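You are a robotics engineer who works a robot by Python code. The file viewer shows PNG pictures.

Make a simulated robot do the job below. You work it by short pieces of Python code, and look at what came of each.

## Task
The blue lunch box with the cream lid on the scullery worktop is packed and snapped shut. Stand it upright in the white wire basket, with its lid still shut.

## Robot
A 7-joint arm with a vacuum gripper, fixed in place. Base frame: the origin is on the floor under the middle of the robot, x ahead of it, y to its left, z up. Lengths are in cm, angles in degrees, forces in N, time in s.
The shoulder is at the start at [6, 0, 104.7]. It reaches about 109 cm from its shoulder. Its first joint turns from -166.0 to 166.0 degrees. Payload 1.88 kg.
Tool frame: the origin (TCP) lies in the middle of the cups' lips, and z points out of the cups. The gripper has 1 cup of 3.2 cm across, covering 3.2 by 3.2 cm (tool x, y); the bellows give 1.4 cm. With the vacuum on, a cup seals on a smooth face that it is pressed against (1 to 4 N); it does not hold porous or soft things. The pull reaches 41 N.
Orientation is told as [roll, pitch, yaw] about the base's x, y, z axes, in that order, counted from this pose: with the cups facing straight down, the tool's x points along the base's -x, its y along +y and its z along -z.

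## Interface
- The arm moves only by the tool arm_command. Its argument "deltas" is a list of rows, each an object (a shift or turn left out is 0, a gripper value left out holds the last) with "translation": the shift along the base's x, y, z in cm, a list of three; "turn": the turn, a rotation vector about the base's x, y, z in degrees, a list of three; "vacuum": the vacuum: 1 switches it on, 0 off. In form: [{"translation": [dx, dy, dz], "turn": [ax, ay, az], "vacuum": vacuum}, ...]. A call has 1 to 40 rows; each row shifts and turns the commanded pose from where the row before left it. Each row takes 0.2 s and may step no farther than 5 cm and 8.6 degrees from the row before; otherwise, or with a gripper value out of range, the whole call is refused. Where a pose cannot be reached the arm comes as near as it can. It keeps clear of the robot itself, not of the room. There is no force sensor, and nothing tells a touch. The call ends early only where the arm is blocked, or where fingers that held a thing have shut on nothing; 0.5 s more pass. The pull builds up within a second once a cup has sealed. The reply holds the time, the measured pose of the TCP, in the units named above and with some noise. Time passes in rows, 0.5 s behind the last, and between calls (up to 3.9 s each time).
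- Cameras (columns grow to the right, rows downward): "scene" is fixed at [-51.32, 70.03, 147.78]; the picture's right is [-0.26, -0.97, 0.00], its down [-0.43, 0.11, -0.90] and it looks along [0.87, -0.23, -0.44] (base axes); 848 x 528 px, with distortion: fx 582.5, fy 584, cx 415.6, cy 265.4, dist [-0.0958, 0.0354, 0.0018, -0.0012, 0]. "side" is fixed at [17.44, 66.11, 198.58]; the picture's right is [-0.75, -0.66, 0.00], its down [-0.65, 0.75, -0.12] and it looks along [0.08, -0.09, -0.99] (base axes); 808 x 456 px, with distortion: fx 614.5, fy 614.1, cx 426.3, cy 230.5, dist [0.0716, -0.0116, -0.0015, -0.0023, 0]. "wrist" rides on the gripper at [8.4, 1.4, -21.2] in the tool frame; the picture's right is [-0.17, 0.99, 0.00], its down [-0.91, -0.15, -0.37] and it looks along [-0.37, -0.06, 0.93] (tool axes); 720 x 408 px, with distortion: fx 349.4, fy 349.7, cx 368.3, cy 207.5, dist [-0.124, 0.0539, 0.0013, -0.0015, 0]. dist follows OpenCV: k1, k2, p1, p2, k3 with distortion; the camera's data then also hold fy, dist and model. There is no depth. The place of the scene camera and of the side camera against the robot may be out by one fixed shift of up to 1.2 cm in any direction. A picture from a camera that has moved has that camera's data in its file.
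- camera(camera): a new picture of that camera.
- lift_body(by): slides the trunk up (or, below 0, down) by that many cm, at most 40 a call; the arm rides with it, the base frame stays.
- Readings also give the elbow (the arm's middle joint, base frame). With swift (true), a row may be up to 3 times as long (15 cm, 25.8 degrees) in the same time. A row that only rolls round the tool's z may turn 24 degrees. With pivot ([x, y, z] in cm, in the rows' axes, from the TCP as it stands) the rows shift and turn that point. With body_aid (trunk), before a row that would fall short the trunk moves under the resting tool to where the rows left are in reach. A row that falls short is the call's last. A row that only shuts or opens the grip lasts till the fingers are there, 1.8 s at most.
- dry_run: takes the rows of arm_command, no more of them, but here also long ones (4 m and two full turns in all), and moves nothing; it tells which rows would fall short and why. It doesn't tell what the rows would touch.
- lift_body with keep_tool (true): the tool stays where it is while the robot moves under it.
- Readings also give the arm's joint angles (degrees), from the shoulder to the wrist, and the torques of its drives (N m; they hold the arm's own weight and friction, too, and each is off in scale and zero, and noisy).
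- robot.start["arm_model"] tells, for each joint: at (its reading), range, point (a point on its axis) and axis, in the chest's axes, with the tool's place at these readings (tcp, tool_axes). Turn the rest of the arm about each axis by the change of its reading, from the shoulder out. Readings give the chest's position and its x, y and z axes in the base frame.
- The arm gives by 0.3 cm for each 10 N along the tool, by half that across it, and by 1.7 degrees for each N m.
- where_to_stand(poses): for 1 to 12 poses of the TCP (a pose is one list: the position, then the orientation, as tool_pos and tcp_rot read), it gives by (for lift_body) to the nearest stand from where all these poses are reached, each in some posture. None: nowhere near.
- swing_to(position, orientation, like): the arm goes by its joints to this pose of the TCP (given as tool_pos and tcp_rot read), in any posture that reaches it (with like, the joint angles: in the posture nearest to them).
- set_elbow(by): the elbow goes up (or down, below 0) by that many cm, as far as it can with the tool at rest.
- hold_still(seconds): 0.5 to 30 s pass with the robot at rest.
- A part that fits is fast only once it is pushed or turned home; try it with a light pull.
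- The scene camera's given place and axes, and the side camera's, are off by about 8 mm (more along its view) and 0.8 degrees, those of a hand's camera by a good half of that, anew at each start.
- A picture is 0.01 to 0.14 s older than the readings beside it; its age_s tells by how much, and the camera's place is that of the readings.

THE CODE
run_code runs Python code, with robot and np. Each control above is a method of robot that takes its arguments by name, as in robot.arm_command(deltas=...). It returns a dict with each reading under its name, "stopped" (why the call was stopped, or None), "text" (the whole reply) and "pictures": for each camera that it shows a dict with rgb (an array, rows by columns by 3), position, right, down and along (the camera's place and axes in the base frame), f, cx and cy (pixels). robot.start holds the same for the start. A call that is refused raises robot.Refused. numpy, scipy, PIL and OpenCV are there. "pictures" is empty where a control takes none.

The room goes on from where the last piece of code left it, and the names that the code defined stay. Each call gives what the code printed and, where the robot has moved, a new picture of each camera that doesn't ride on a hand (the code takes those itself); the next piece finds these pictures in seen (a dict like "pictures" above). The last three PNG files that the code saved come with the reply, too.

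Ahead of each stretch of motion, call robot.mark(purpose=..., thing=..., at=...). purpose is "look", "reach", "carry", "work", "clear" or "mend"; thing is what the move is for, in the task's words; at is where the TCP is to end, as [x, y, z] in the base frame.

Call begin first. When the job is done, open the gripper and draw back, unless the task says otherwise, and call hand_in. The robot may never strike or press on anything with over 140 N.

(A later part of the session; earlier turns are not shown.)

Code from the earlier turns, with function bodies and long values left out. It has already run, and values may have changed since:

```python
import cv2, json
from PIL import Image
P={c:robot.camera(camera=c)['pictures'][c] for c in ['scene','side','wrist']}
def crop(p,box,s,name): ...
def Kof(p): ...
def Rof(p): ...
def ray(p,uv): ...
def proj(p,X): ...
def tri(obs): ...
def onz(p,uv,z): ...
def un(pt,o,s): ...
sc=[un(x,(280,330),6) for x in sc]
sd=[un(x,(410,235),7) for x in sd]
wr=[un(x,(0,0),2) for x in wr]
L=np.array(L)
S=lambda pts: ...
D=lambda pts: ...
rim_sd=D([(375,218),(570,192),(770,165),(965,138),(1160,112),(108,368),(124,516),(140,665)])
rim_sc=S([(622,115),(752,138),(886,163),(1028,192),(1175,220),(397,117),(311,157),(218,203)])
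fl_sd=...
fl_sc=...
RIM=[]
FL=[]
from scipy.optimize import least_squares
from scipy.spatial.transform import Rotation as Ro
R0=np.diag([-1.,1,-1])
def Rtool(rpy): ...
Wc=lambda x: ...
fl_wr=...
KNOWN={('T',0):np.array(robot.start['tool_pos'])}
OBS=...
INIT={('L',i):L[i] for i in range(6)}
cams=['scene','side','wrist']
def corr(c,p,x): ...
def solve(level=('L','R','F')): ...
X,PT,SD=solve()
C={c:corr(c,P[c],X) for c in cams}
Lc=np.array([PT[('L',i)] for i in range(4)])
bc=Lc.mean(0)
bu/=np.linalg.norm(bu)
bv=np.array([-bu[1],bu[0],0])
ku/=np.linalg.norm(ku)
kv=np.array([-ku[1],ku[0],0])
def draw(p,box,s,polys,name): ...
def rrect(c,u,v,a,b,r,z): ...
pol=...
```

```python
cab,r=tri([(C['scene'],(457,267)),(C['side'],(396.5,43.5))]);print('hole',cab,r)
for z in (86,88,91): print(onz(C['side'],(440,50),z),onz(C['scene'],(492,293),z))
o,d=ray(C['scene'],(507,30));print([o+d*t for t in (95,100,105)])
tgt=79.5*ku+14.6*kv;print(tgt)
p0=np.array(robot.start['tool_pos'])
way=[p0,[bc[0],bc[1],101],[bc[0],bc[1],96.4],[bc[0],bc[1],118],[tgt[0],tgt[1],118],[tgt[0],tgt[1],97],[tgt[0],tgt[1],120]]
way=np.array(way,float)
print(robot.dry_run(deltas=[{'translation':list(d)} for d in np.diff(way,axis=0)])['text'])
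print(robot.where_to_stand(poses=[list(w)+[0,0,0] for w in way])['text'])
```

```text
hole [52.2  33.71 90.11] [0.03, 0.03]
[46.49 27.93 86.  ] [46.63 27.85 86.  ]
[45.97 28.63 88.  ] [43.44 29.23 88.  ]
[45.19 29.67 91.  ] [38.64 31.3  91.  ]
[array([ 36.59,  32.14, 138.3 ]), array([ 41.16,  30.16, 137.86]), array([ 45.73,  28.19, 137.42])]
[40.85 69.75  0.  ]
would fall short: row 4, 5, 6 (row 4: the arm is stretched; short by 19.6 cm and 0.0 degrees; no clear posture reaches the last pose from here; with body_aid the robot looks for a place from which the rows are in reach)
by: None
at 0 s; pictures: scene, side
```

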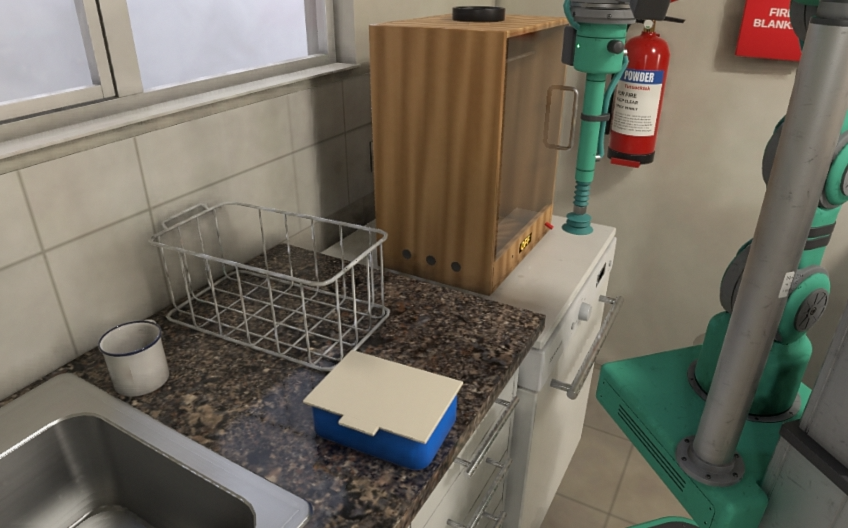

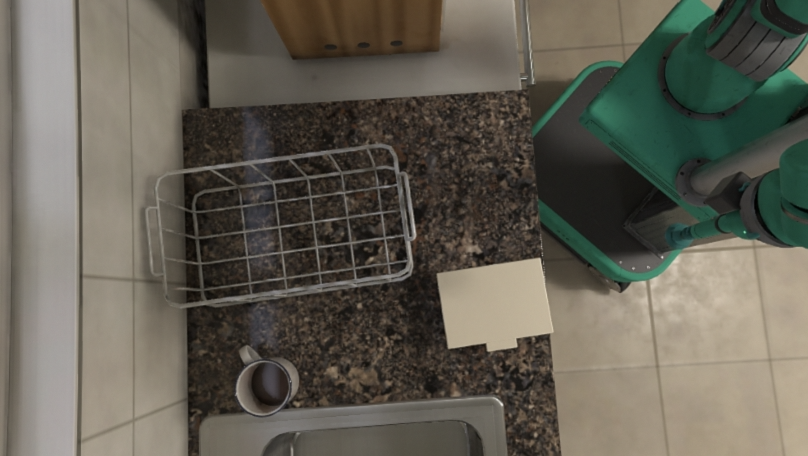

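```python
AM=robot.start['arm_model']
def fk(q,chest=np.array([0,0.11,104.7])):
    R=np.eye(3);t=np.zeros(3);pts=[]
    for a,qq,p,ax in zip(AM['at'],q,AM['point'],AM['axis']):
        p=np.array(p);ax=np.array(ax)/np.linalg.norm(ax);pts.append(R@p+t+chest)
        r=Ro.from_rotvec(ax*np.radians(qq-a)).as_matrix()
        t=t+R@(p-r@p);R=R@r
    return R@np.array(AM['tcp'])+t+chest,R@np.array(AM['tool_axes']).T,np.array(pts)
for q3 in (-10,0,5,10):
  for q4 in (2,10,20,30):
    _,_,p=fk([0,0,q3,q4,0,0,0]);print(q3,q4,round(np.linalg.norm(p[5]-p[1]),2),end=' | ')
  print()
for u in (70,71,72,73,74,75,76,78):
  for z in (115,97.5):
    t=u*ku+13.3*kv
    print(u,z,t[:2],robot.where_to_stand(poses=[[t[0],t[1],z,0,0,0]])['text'], np.linalg.norm([t[0]-6,t[1],z+30.6-114.75]).round(1))
```

```text
-10 2 77.86 | -10 10 78.37 | -10 20 78.46 | -10 30 77.95 | 
0 2 78.03 | 0 10 78.29 | 0 20 78.09 | 0 30 77.29 | 
5 2 77.94 | 5 10 78.09 | 5 20 77.74 | 5 30 76.8 | 
10 2 77.74 | 10 10 77.77 | 10 20 77.28 | 10 30 76.19 | 
70 115 [35.63 61.7 ] by: None 75.1
70 97.5 [35.63 61.7 ] by: 0.0 69.7
71 115 [36.28 62.46] by: None 76.0
71 97.5 [36.28 62.46] by: 0.0 70.7
72 115 [36.94 63.22] by: None 76.8
72 97.5 [36.94 63.22] by: 0.0 71.6
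73 115 [37.59 63.98] by: None 77.7
73 97.5 [37.59 63.98] by: None 72.6
74 115 [38.24 64.73] by: None 78.6
74 97.5 [38.24 64.73] by: None 73.5
75 115 [38.9  65.49] by: None 79.5
75 97.5 [38.9  65.49] by: None 74.5
76 115 [39.55 66.25] by: None 80.4
76 97.5 [39.55 66.25] by: None 75.4
78 115 [40.86 67.76] by: None 82.2
78 97.5 [40.86 67.76] by: None 77.4
at 0 s; pictures: scene, side
```

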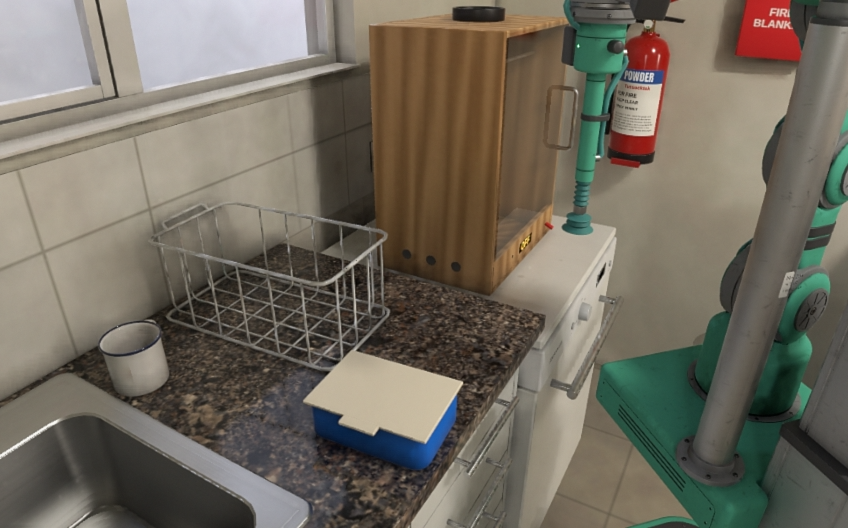

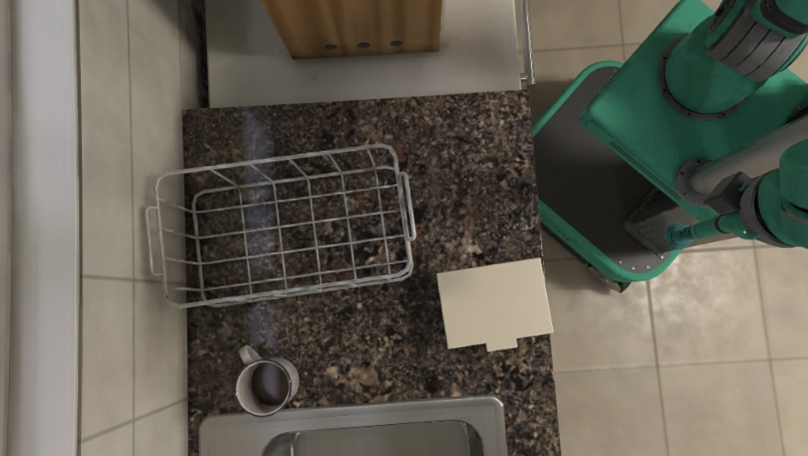

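```python
def dr(way):
    way=np.array(way,float)
    return robot.dry_run(deltas=[{'translation':list(d)} for d in np.diff(way,axis=0)])
for dz in (0,10):
  for u in (66,68,70,72,74,76,78):
    for z in (115,97.5):
        t=u*ku+13.3*kv
        r=dr([p0,[bc[0],bc[1],100-dz],[t[0],t[1],z-dz]])
        print(dz,u,z,np.linalg.norm([t[0]-6,t[1],z-dz+30.6-104.75]).round(1),r['text'])
print(r.keys())
```

```text
0 66 115 76.4 every row is in reach
0 66 97.5 68.7 every row is in reach
0 68 115 78.1 every row is in reach
0 68 97.5 70.5 every row is in reach
0 70 115 79.7 would fall short: row 2 (row 2: the arm is stretched; short by 1.3 cm and 0.0 degrees; the last pose is in reach with the trunk moved by 5.0 cm; with body_aid the robot looks for a place from which the rows are in reach)
0 70 97.5 72.3 every row is in reach
0 72 115 81.4 would fall short: row 2 (row 2: the arm is stretched; short by 4.2 cm and 0.0 degrees; no clear posture reaches the last pose from here; it does with the tool turned by [30.0, 0.0, 0.0] degrees about the base axes; with body_aid the robot looks for a place from which the rows are in reach)
0 72 97.5 74.2 every row is in reach
0 74 115 83.1 would fall short: row 2 (row 2: the arm is stretched; short by 6.5 cm and 0.0 degrees; no clear posture reaches the last pose from here; it does with the tool turned by [30.0, 0.0, 0.0] degrees about the base axes; with body_aid the robot looks for a place from which the rows are in reach)
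0 74 97.5 76.0 every row is in reach
0 76 115 84.8 would fall short: row 2 (row 2: the arm is stretched; short by 8.8 cm and 0.0 degrees; no clear posture reaches the last pose from here; it does with the tool turned by [30.0, 0.0, 0.0] degrees about the base axes; with body_aid the robot looks for a place from which the rows are in reach)
0 76 97.5 77.8 every row is in reach
0 78 115 86.5 would fall short: row 2 (row 2: the arm is stretched; short by 10.9 cm and 0.0 degrees; no clear posture reaches the last pose from here; it does with the tool turned by [30.0, 0.0, 0.0] degrees about the base axes; with body_aid the robot looks for a place from which the rows are in reach)
0 78 97.5 79.7 would fall short: row 2 (row 2: the arm is stretched; short by 1.5 cm and 0.0 degrees; the last pose is in reach with the trunk moved by 5.0 cm; with body_aid the robot looks for a place from which the rows are in reach)
10 66 115 71.6 every row is in reach
10 66 97.5 66.0 every row is in reach
10 68 115 73.3 every row is in reach
10 68 97.5 67.8 every row is in reach
10 70 115 75.1 every row is in reach
10 70 97.5 69.7 every row is in reach
10 72 115 76.8 every row is in reach
10 72 97.5 71.6 every row is in reach
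10 74 115 78.6 every row is in reach
10 74 97.5 73.5 every row is in reach
10 76 115 80.4 would fall short: row 2 (row 2: the arm is stretched; short by 2.6 cm and 0.0 degrees; the last pose is in reach with the trunk moved by 5.0 cm; with body_aid the robot looks for a place from which the rows are in reach)
10 76 97.5 75.4 every row is in reach
10 78 115 82.2 would fall short: row 2 (row 2: the arm is stretched; short by 4.9 cm and 0.0 degrees; no clear posture reaches the last pose from here; it does with the tool turned by [30.0, 0.0, 0.0] degrees about the base axes; with body_aid the robot looks for a place from which the rows are in reach)
10 78 97.5 77.4 every row is in reach
dict_keys(['stopped', 'text', 'every row is in reach', 'pictures'])
at 0 s; pictures: scene, side
```

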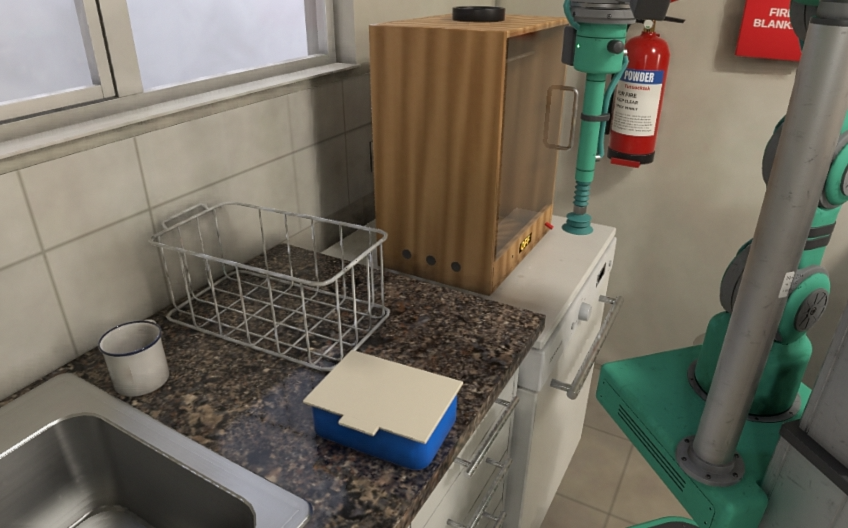

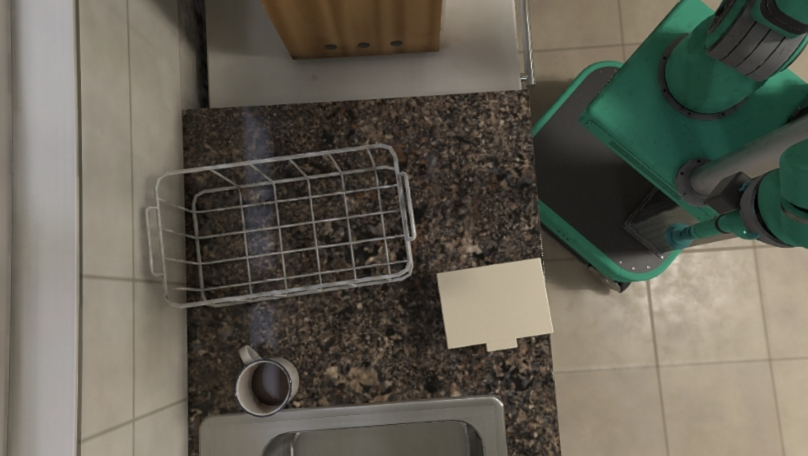

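```python
for a,b in [((335,97),(60,420)),((142,188),(92,745))]:
    print('handle',tri([(C['scene'],S([a])[0]),(C['side'],D([b])[0])]))
from math import comb
def bez(cp,n=400):
    cp=np.array(cp,float);m=len(cp)-1;t=np.linspace(0,1,n)[:,None]
    return sum(comb(m,i)*t**i*(1-t)**(m-i)*cp[i] for i in range(m+1))
def timed(path,n):
    s=np.r_[0,np.cumsum(np.linalg.norm(np.diff(path[:,:3],axis=0),axis=1))]
    t=np.linspace(0,1,n+1);e=(3*t**2-2*t**3)*s[-1]
    return np.array([np.interp(e,s,path[:,k]) for k in range(path.shape[1])]).T
pre=np.array([bc[0],bc[1],99.6])
w=timed(bez([p0,[5,51,118],[bc[0],bc[1],110],pre]),13)
rows=[{'translation':[float(x) for x in d]} for d in np.diff(w,axis=0)]
print(np.linalg.norm(np.diff(w,axis=0),axis=1),robot.dry_run(deltas=rows)['text'])
robot.mark(purpose='reach',thing='blue lunch box',at=[float(bc[0]),float(bc[1]),96.5])
r=robot.arm_command(deltas=rows);print(r['text']);r1=r
P1={c:robot.camera(camera=c)['pictures'][c] for c in cams}
C1={c:corr(c,P1[c],X) for c in cams}
tp=np.array(r['tool_pos'])
circ=lambda c,rad:np.array([c+rad*np.array([np.cos(t),np.sin(t),0]) for t in np.linspace(0,2*np.pi,40)])
pol=[(rrect(bc,bu,bv,8.6,6.1,0,97.13),(255,0,0)),(circ(tp,1.6),(255,255,0))]
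draw(C1['scene'],(280,330,490,490),6,pol,'a.png')
draw(C1['wrist'],(180,20,560,380),3,pol,'b.png')
```

```text
handle (array([ 57.02,  82.4 , 107.8 ]), [0.15, 0.15])
handle (array([ 49.69,  88.54, 107.89]), [0.08, 0.08])
[0.56 1.57 2.39 3.03 3.49 3.76 3.85 3.76 3.48 3.03 2.39 1.57 0.56] every row is in reach
t: 3.7
tool_pos: [8.83, 58.31, 99.5]
tcp_rot: [0.0, 0.1, 0.0]
joint angles: [-87.1, 20.6, 10.5, 76.8, -24.8, 85.6, 62.2]
joint torques: [0.31, -19.45, -17.1, -8.31, -0.19, 0.18, 0.05]
elbow: [7.29, 20.47, 138.48]
joints allow a turn about the tool's z of: [110.0, -230.0]
trunk travel left (down, up): [-49.0, 10.0]
chest position: [0.01, 0.16, 104.7]
chest axes: [[1.0, 0.0, 0.0004], [0.0, 1.0, -0.0013], [-0.0004, 0.0013, 1.0]]
at 4 s; pictures: scene, side, a.png, b.png
```

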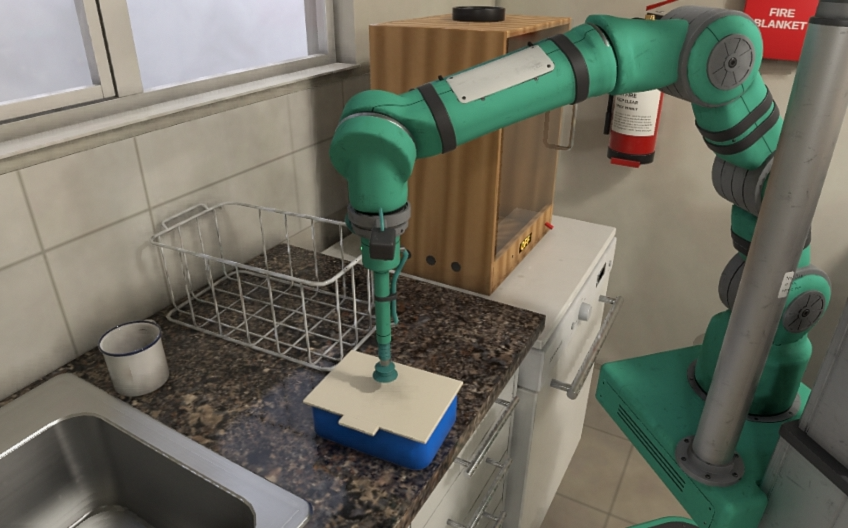

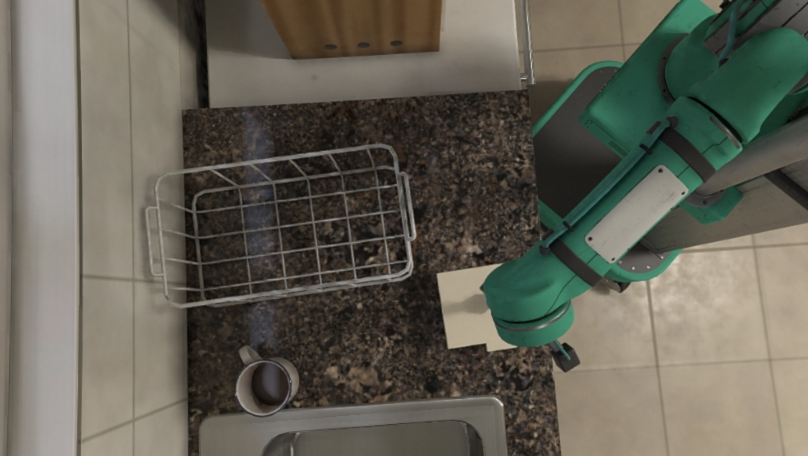

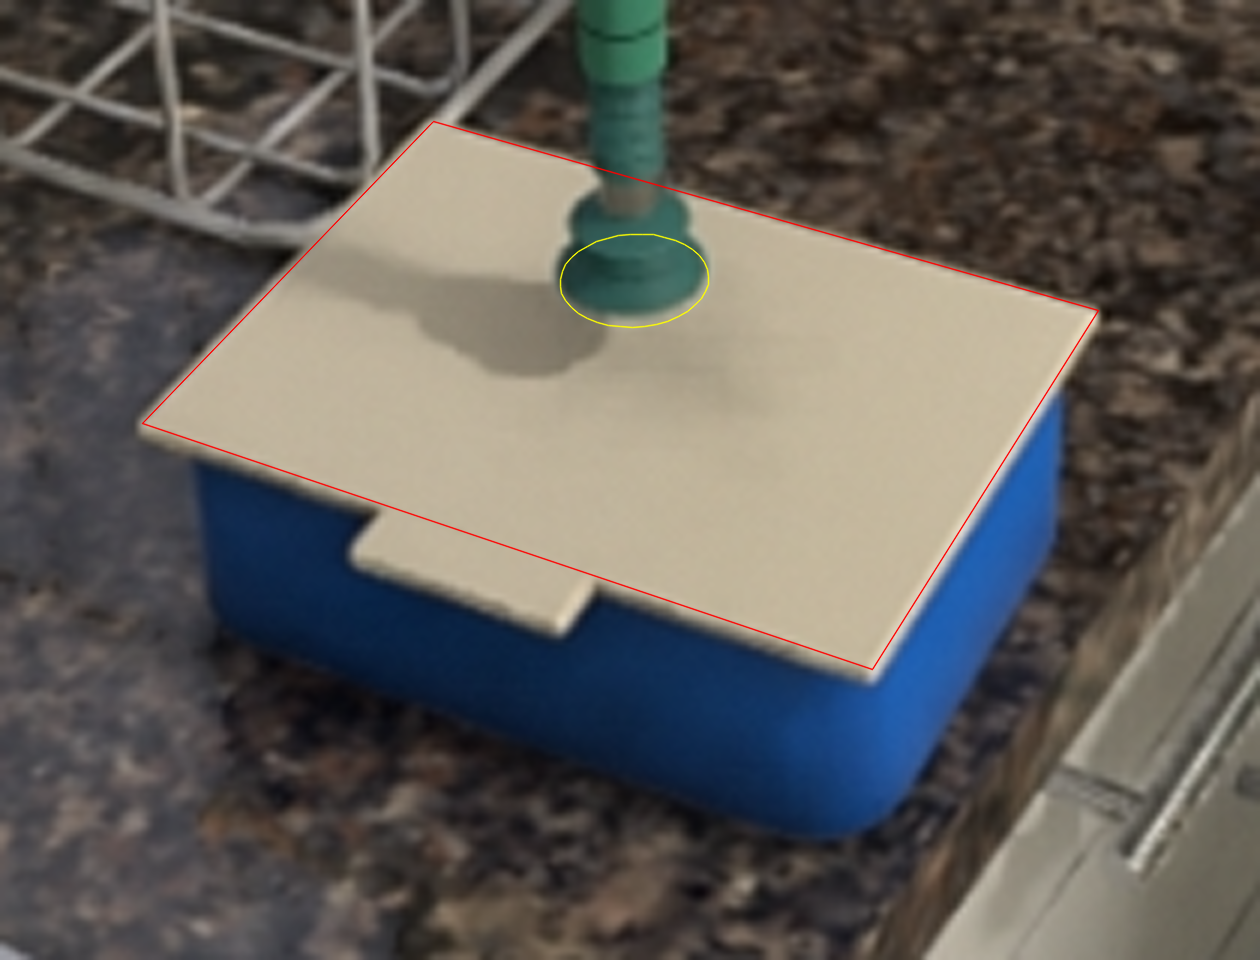

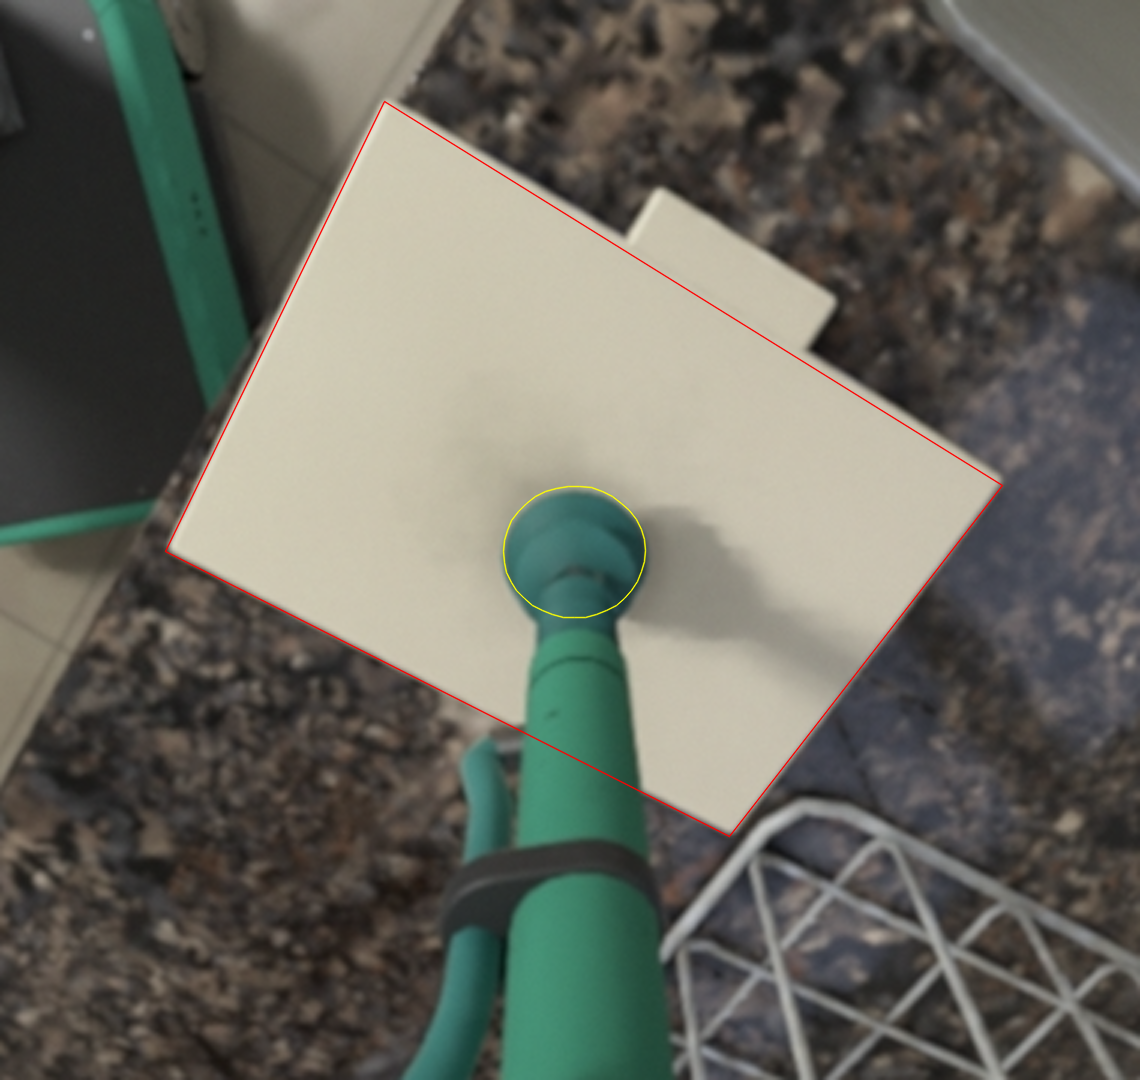

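```python
rows=[{'translation':[0,0.05,-0.6]},{'translation':[0,0.05,-1.0]},{'translation':[0,0,-0.8],'vacuum':1},{'translation':[0,0,-0.5]},{'translation':[0,0,-0.3]},{},{}]
r=robot.arm_command(deltas=rows);print(r['text']);r2=r
P2={c:robot.camera(camera=c)['pictures'][c] for c in cams}
C2={c:corr(c,P2[c],X) for c in cams}
tp=np.array(r['tool_pos'])
pol=[(rrect(bc,bu,bv,8.6,6.1,0,97.13),(255,0,0)),(circ(tp,1.6),(255,255,0))]
draw(C2['scene'],(280,330,490,490),6,pol,'a.png')
draw(C2['wrist'],(180,20,560,380),3,pol,'b.png')
```

```text
t: 5.2
tool_pos: [8.84, 58.51, 96.9]
tcp_rot: [0.1, 0.1, 0.0]
joint angles: [-87.1, 21.1, 12.2, 77.7, -23.3, 81.5, 63.7]
joint torques: [0.85, 8.41, 10.14, 10.21, -0.21, 0.27, 0.05]
elbow: [6.98, 21.23, 137.62]
joints allow a turn about the tool's z of: [110.0, -230.0]
trunk travel left (down, up): [-49.0, 10.0]
chest position: [-0.01, -0.02, 104.71]
chest axes: [[1.0, 0.0, 0.0007], [0.0, 1.0, 0.0001], [-0.0007, -0.0001, 1.0]]
at 5 s; pictures: scene, side, a.png, b.png
```

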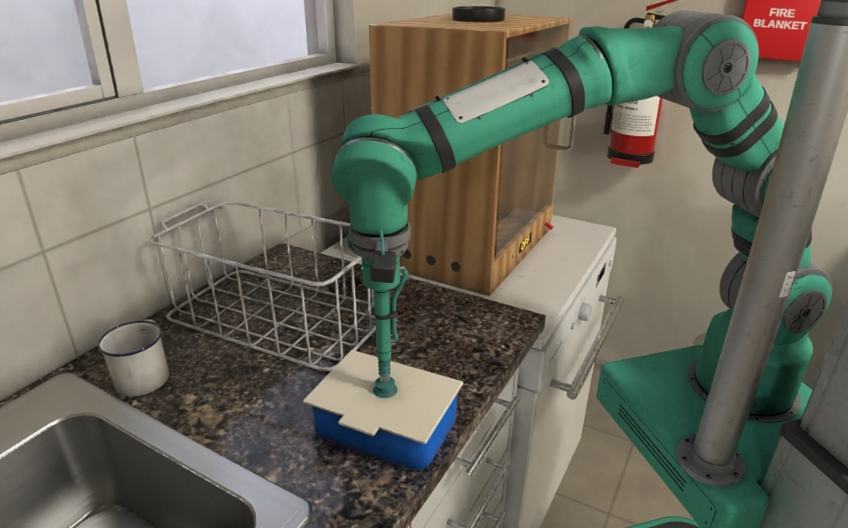

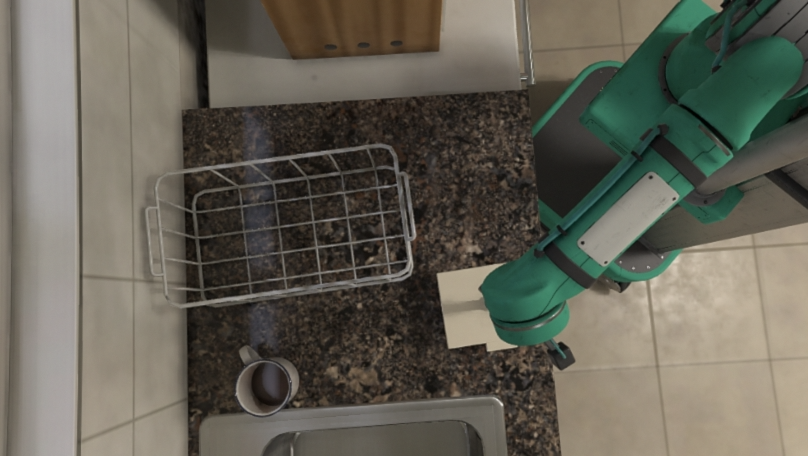

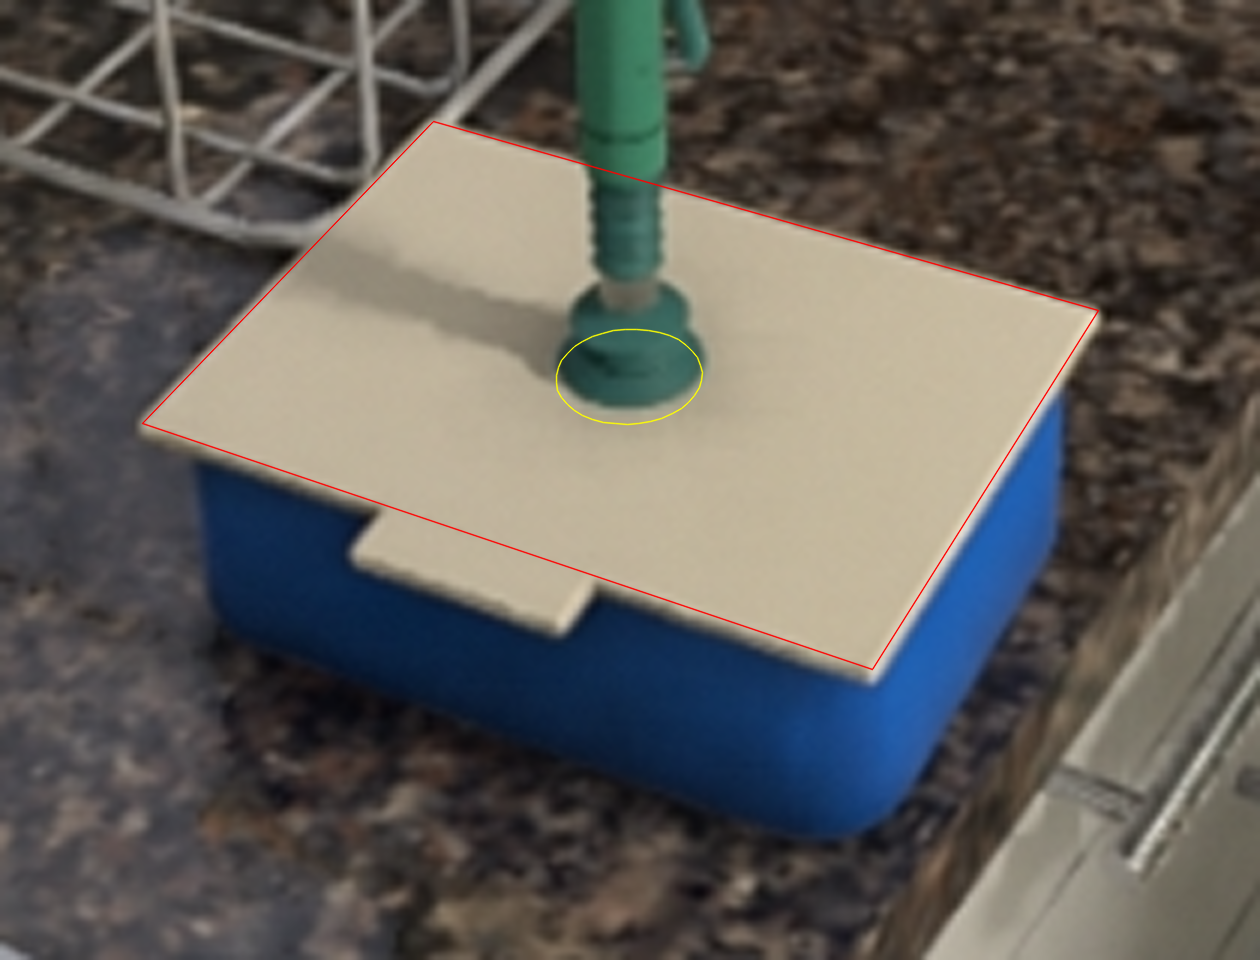

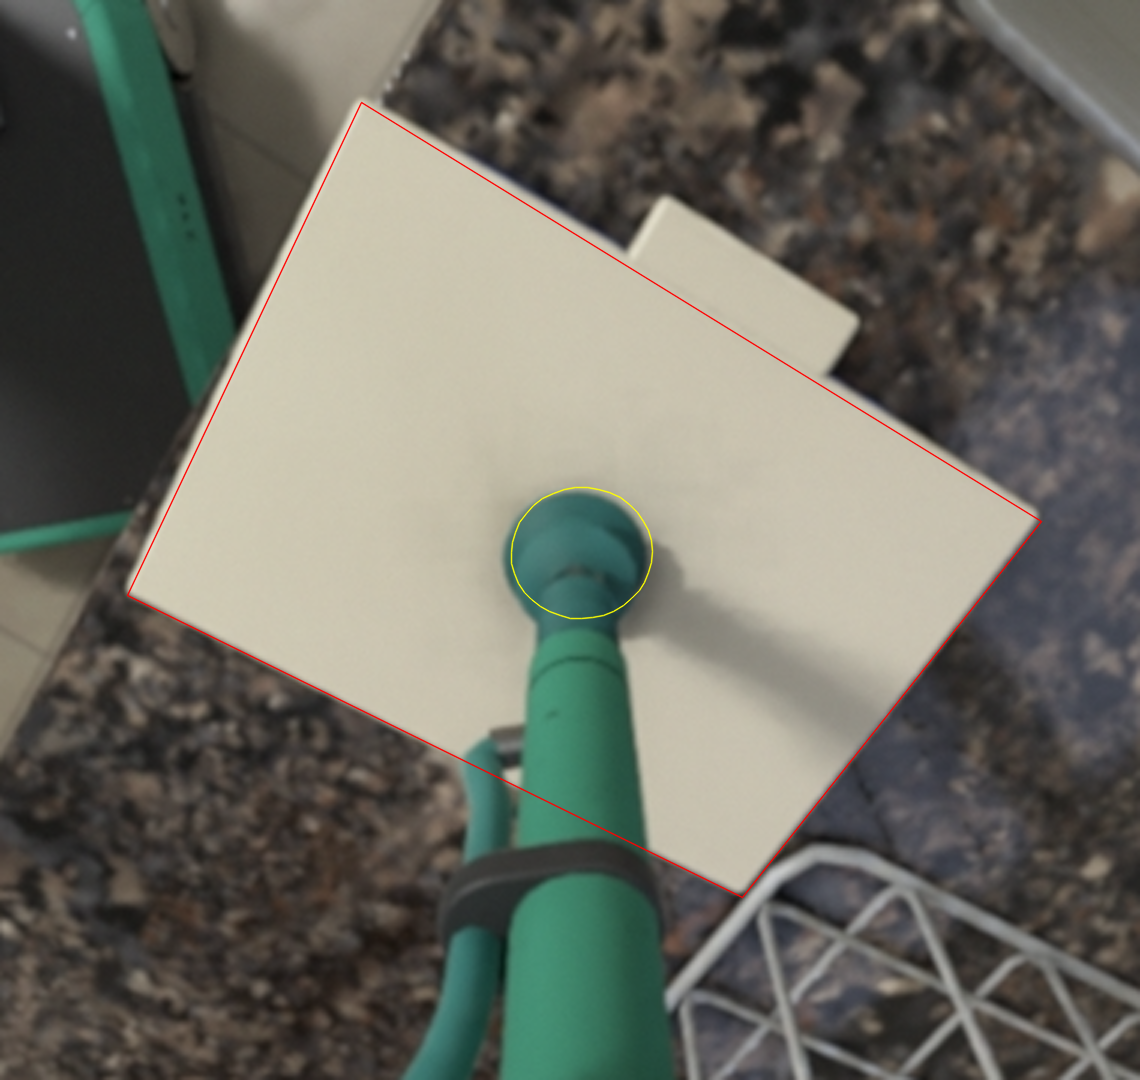

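```python
tgt=74.6*ku+14.3*kv
robot.mark(purpose='carry',thing='blue lunch box',at=[float(tgt[0]),float(tgt[1]),97.5])
rows=[{'translation':[0,0,d]} for d in (0.3,0.3,0.3,0.4,0.5,0.5,0.4)]
r=robot.arm_command(deltas=rows);print(r['text']);r3=r
P3={c:robot.camera(camera=c)['pictures'][c] for c in cams}
C3={c:corr(c,P3[c],X) for c in cams}
tp=np.array(r['tool_pos'])
pol=[(rrect(bc,bu,bv,8.6,6.1,0,97.13+tp[2]-96.95),(255,0,0))]
draw(C3['scene'],(280,320,490,480),6,pol,'a.png')
draw(C3['wrist'],(180,20,560,380),3,pol,'b.png')
```

```text
t: 7.7
tool_pos: [8.7, 58.38, 99.13]
tcp_rot: [-0.1, 0.1, 0.0]
joint angles: [-87.2, 21.0, 10.9, 76.4, -24.7, 85.2, 62.5]
joint torques: [0.27, 2.87, 4.49, 6.02, -0.2, 0.11, 0.04]
elbow: [6.98, 20.83, 137.7]
joints allow a turn about the tool's z of: [110.0, -230.0]
trunk travel left (down, up): [-49.0, 10.0]
chest position: [-0.0, 0.02, 104.7]
chest axes: [[1.0, 0.0, 0.0006], [0.0, 1.0, -0.0003], [-0.0006, 0.0003, 1.0]]
at 8 s; pictures: scene, side, a.png, b.png
```

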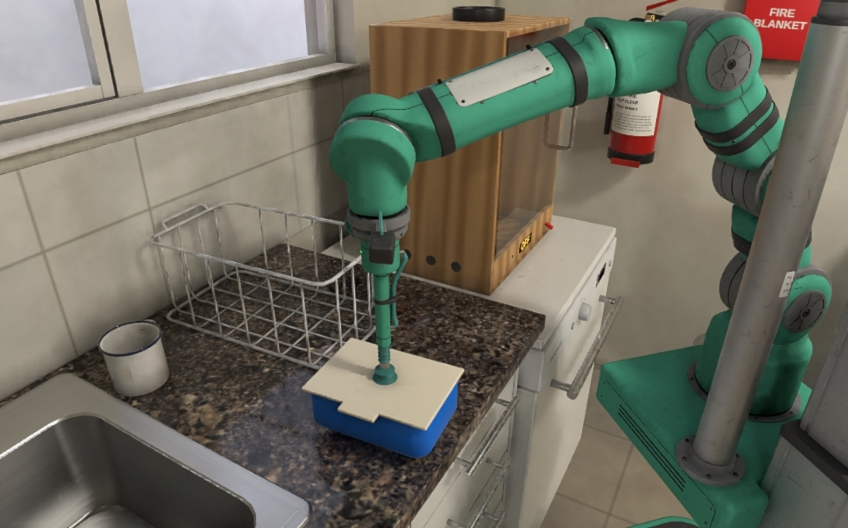

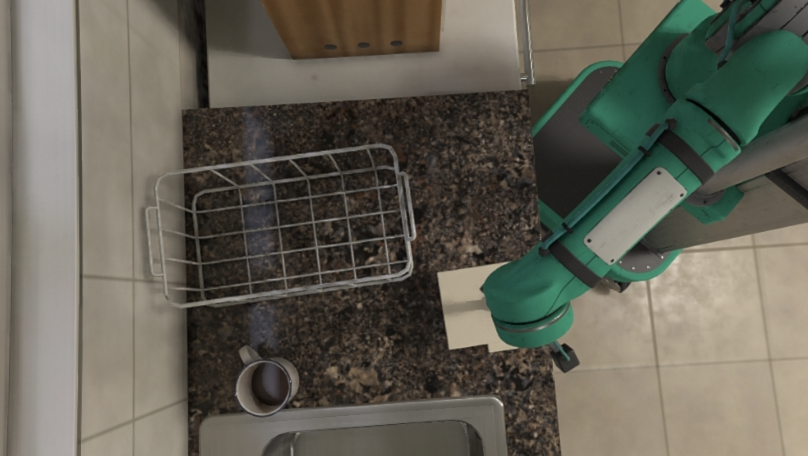

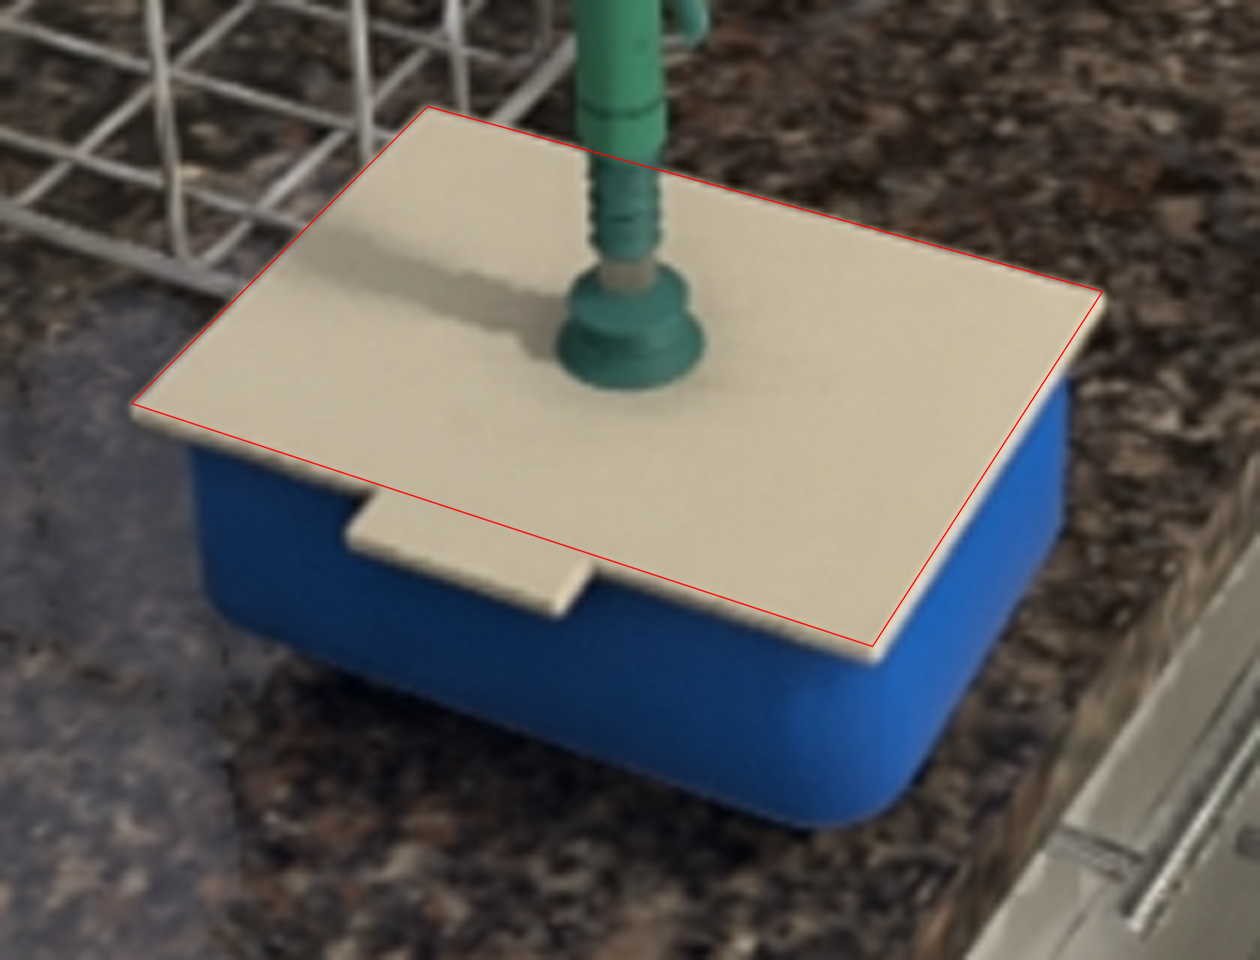

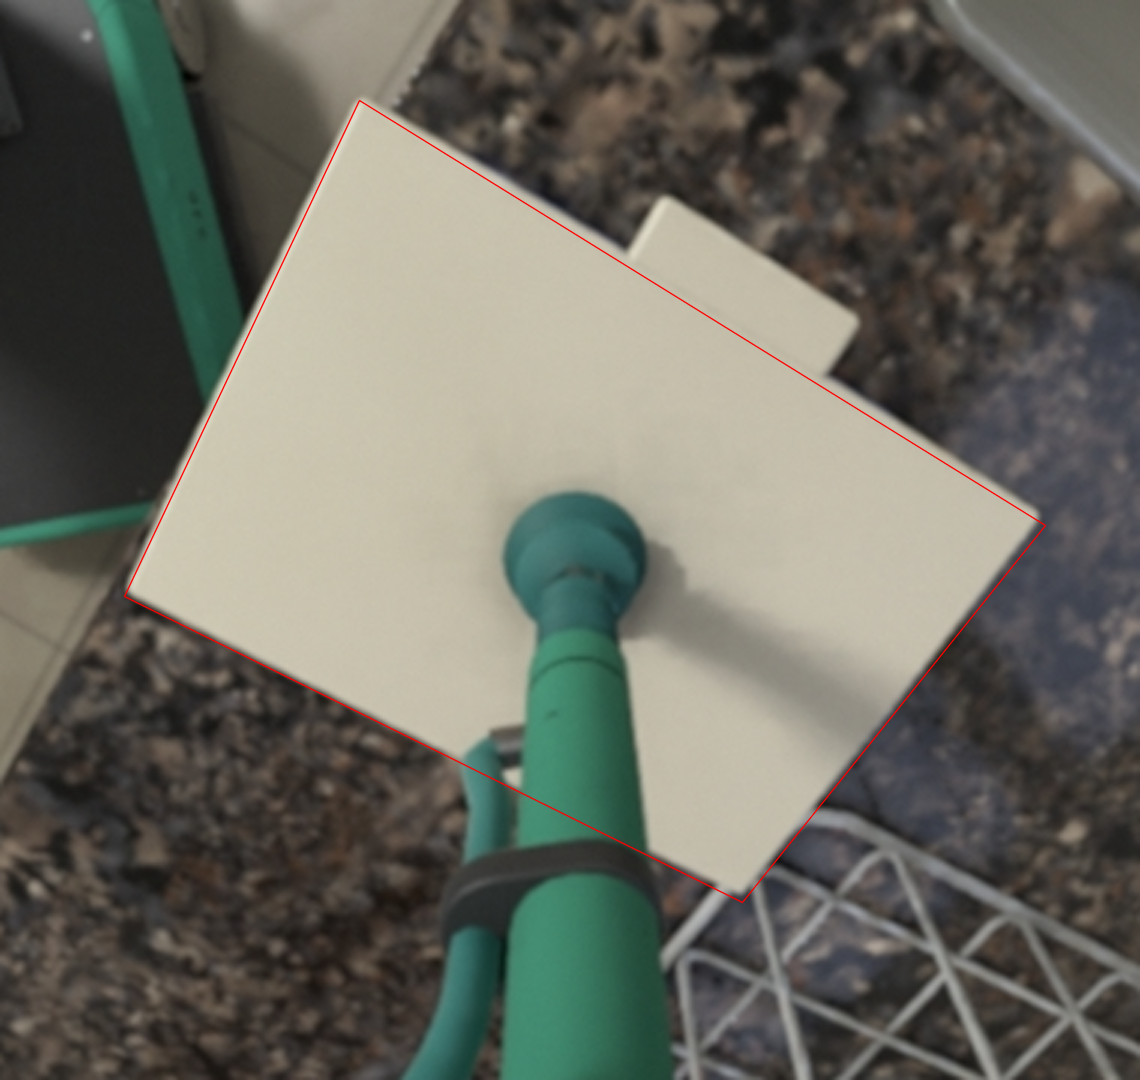

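```python
r=robot.lift_body(by=10);print(r['text']);r4=r
P4={c:robot.camera(camera=c)['pictures'][c] for c in cams}
C4={c:corr(c,P4[c],X) for c in cams}
tp=np.array(r['tool_pos'])
pol=[(rrect(bc,bu,bv,8.6,6.1,0,97.13+tp[2]-96.95),(255,0,0))]
draw(C4['scene'],(270,260,490,430),6,pol,'a.png')
draw(C4['wrist'],(0,0,720,408),2,pol,'b.png')
print(tp@ku,tp@kv)
```

```text
t: 9.4
tool_pos: [8.83, 58.4, 109.05]
tcp_rot: [-0.1, 0.1, 0.0]
joint angles: [-87.2, 21.3, 10.4, 76.8, -24.6, 85.0, 62.6]
joint torques: [1.02, 2.5, 4.48, 6.03, -0.24, 0.2, 0.01]
elbow: [6.8, 21.3, 148.27]
trunk travel left (down, up): [-59.0, 0.0]
chest position: [0.01, 0.17, 114.75]
chest axes: [[1.0, 0.0, 0.0006], [0.0, 1.0, -0.0003], [-0.0006, 0.0003, 1.0]]
49.9984026212934 31.443419586919
at 9 s; pictures: scene, side, a.png, b.png
```

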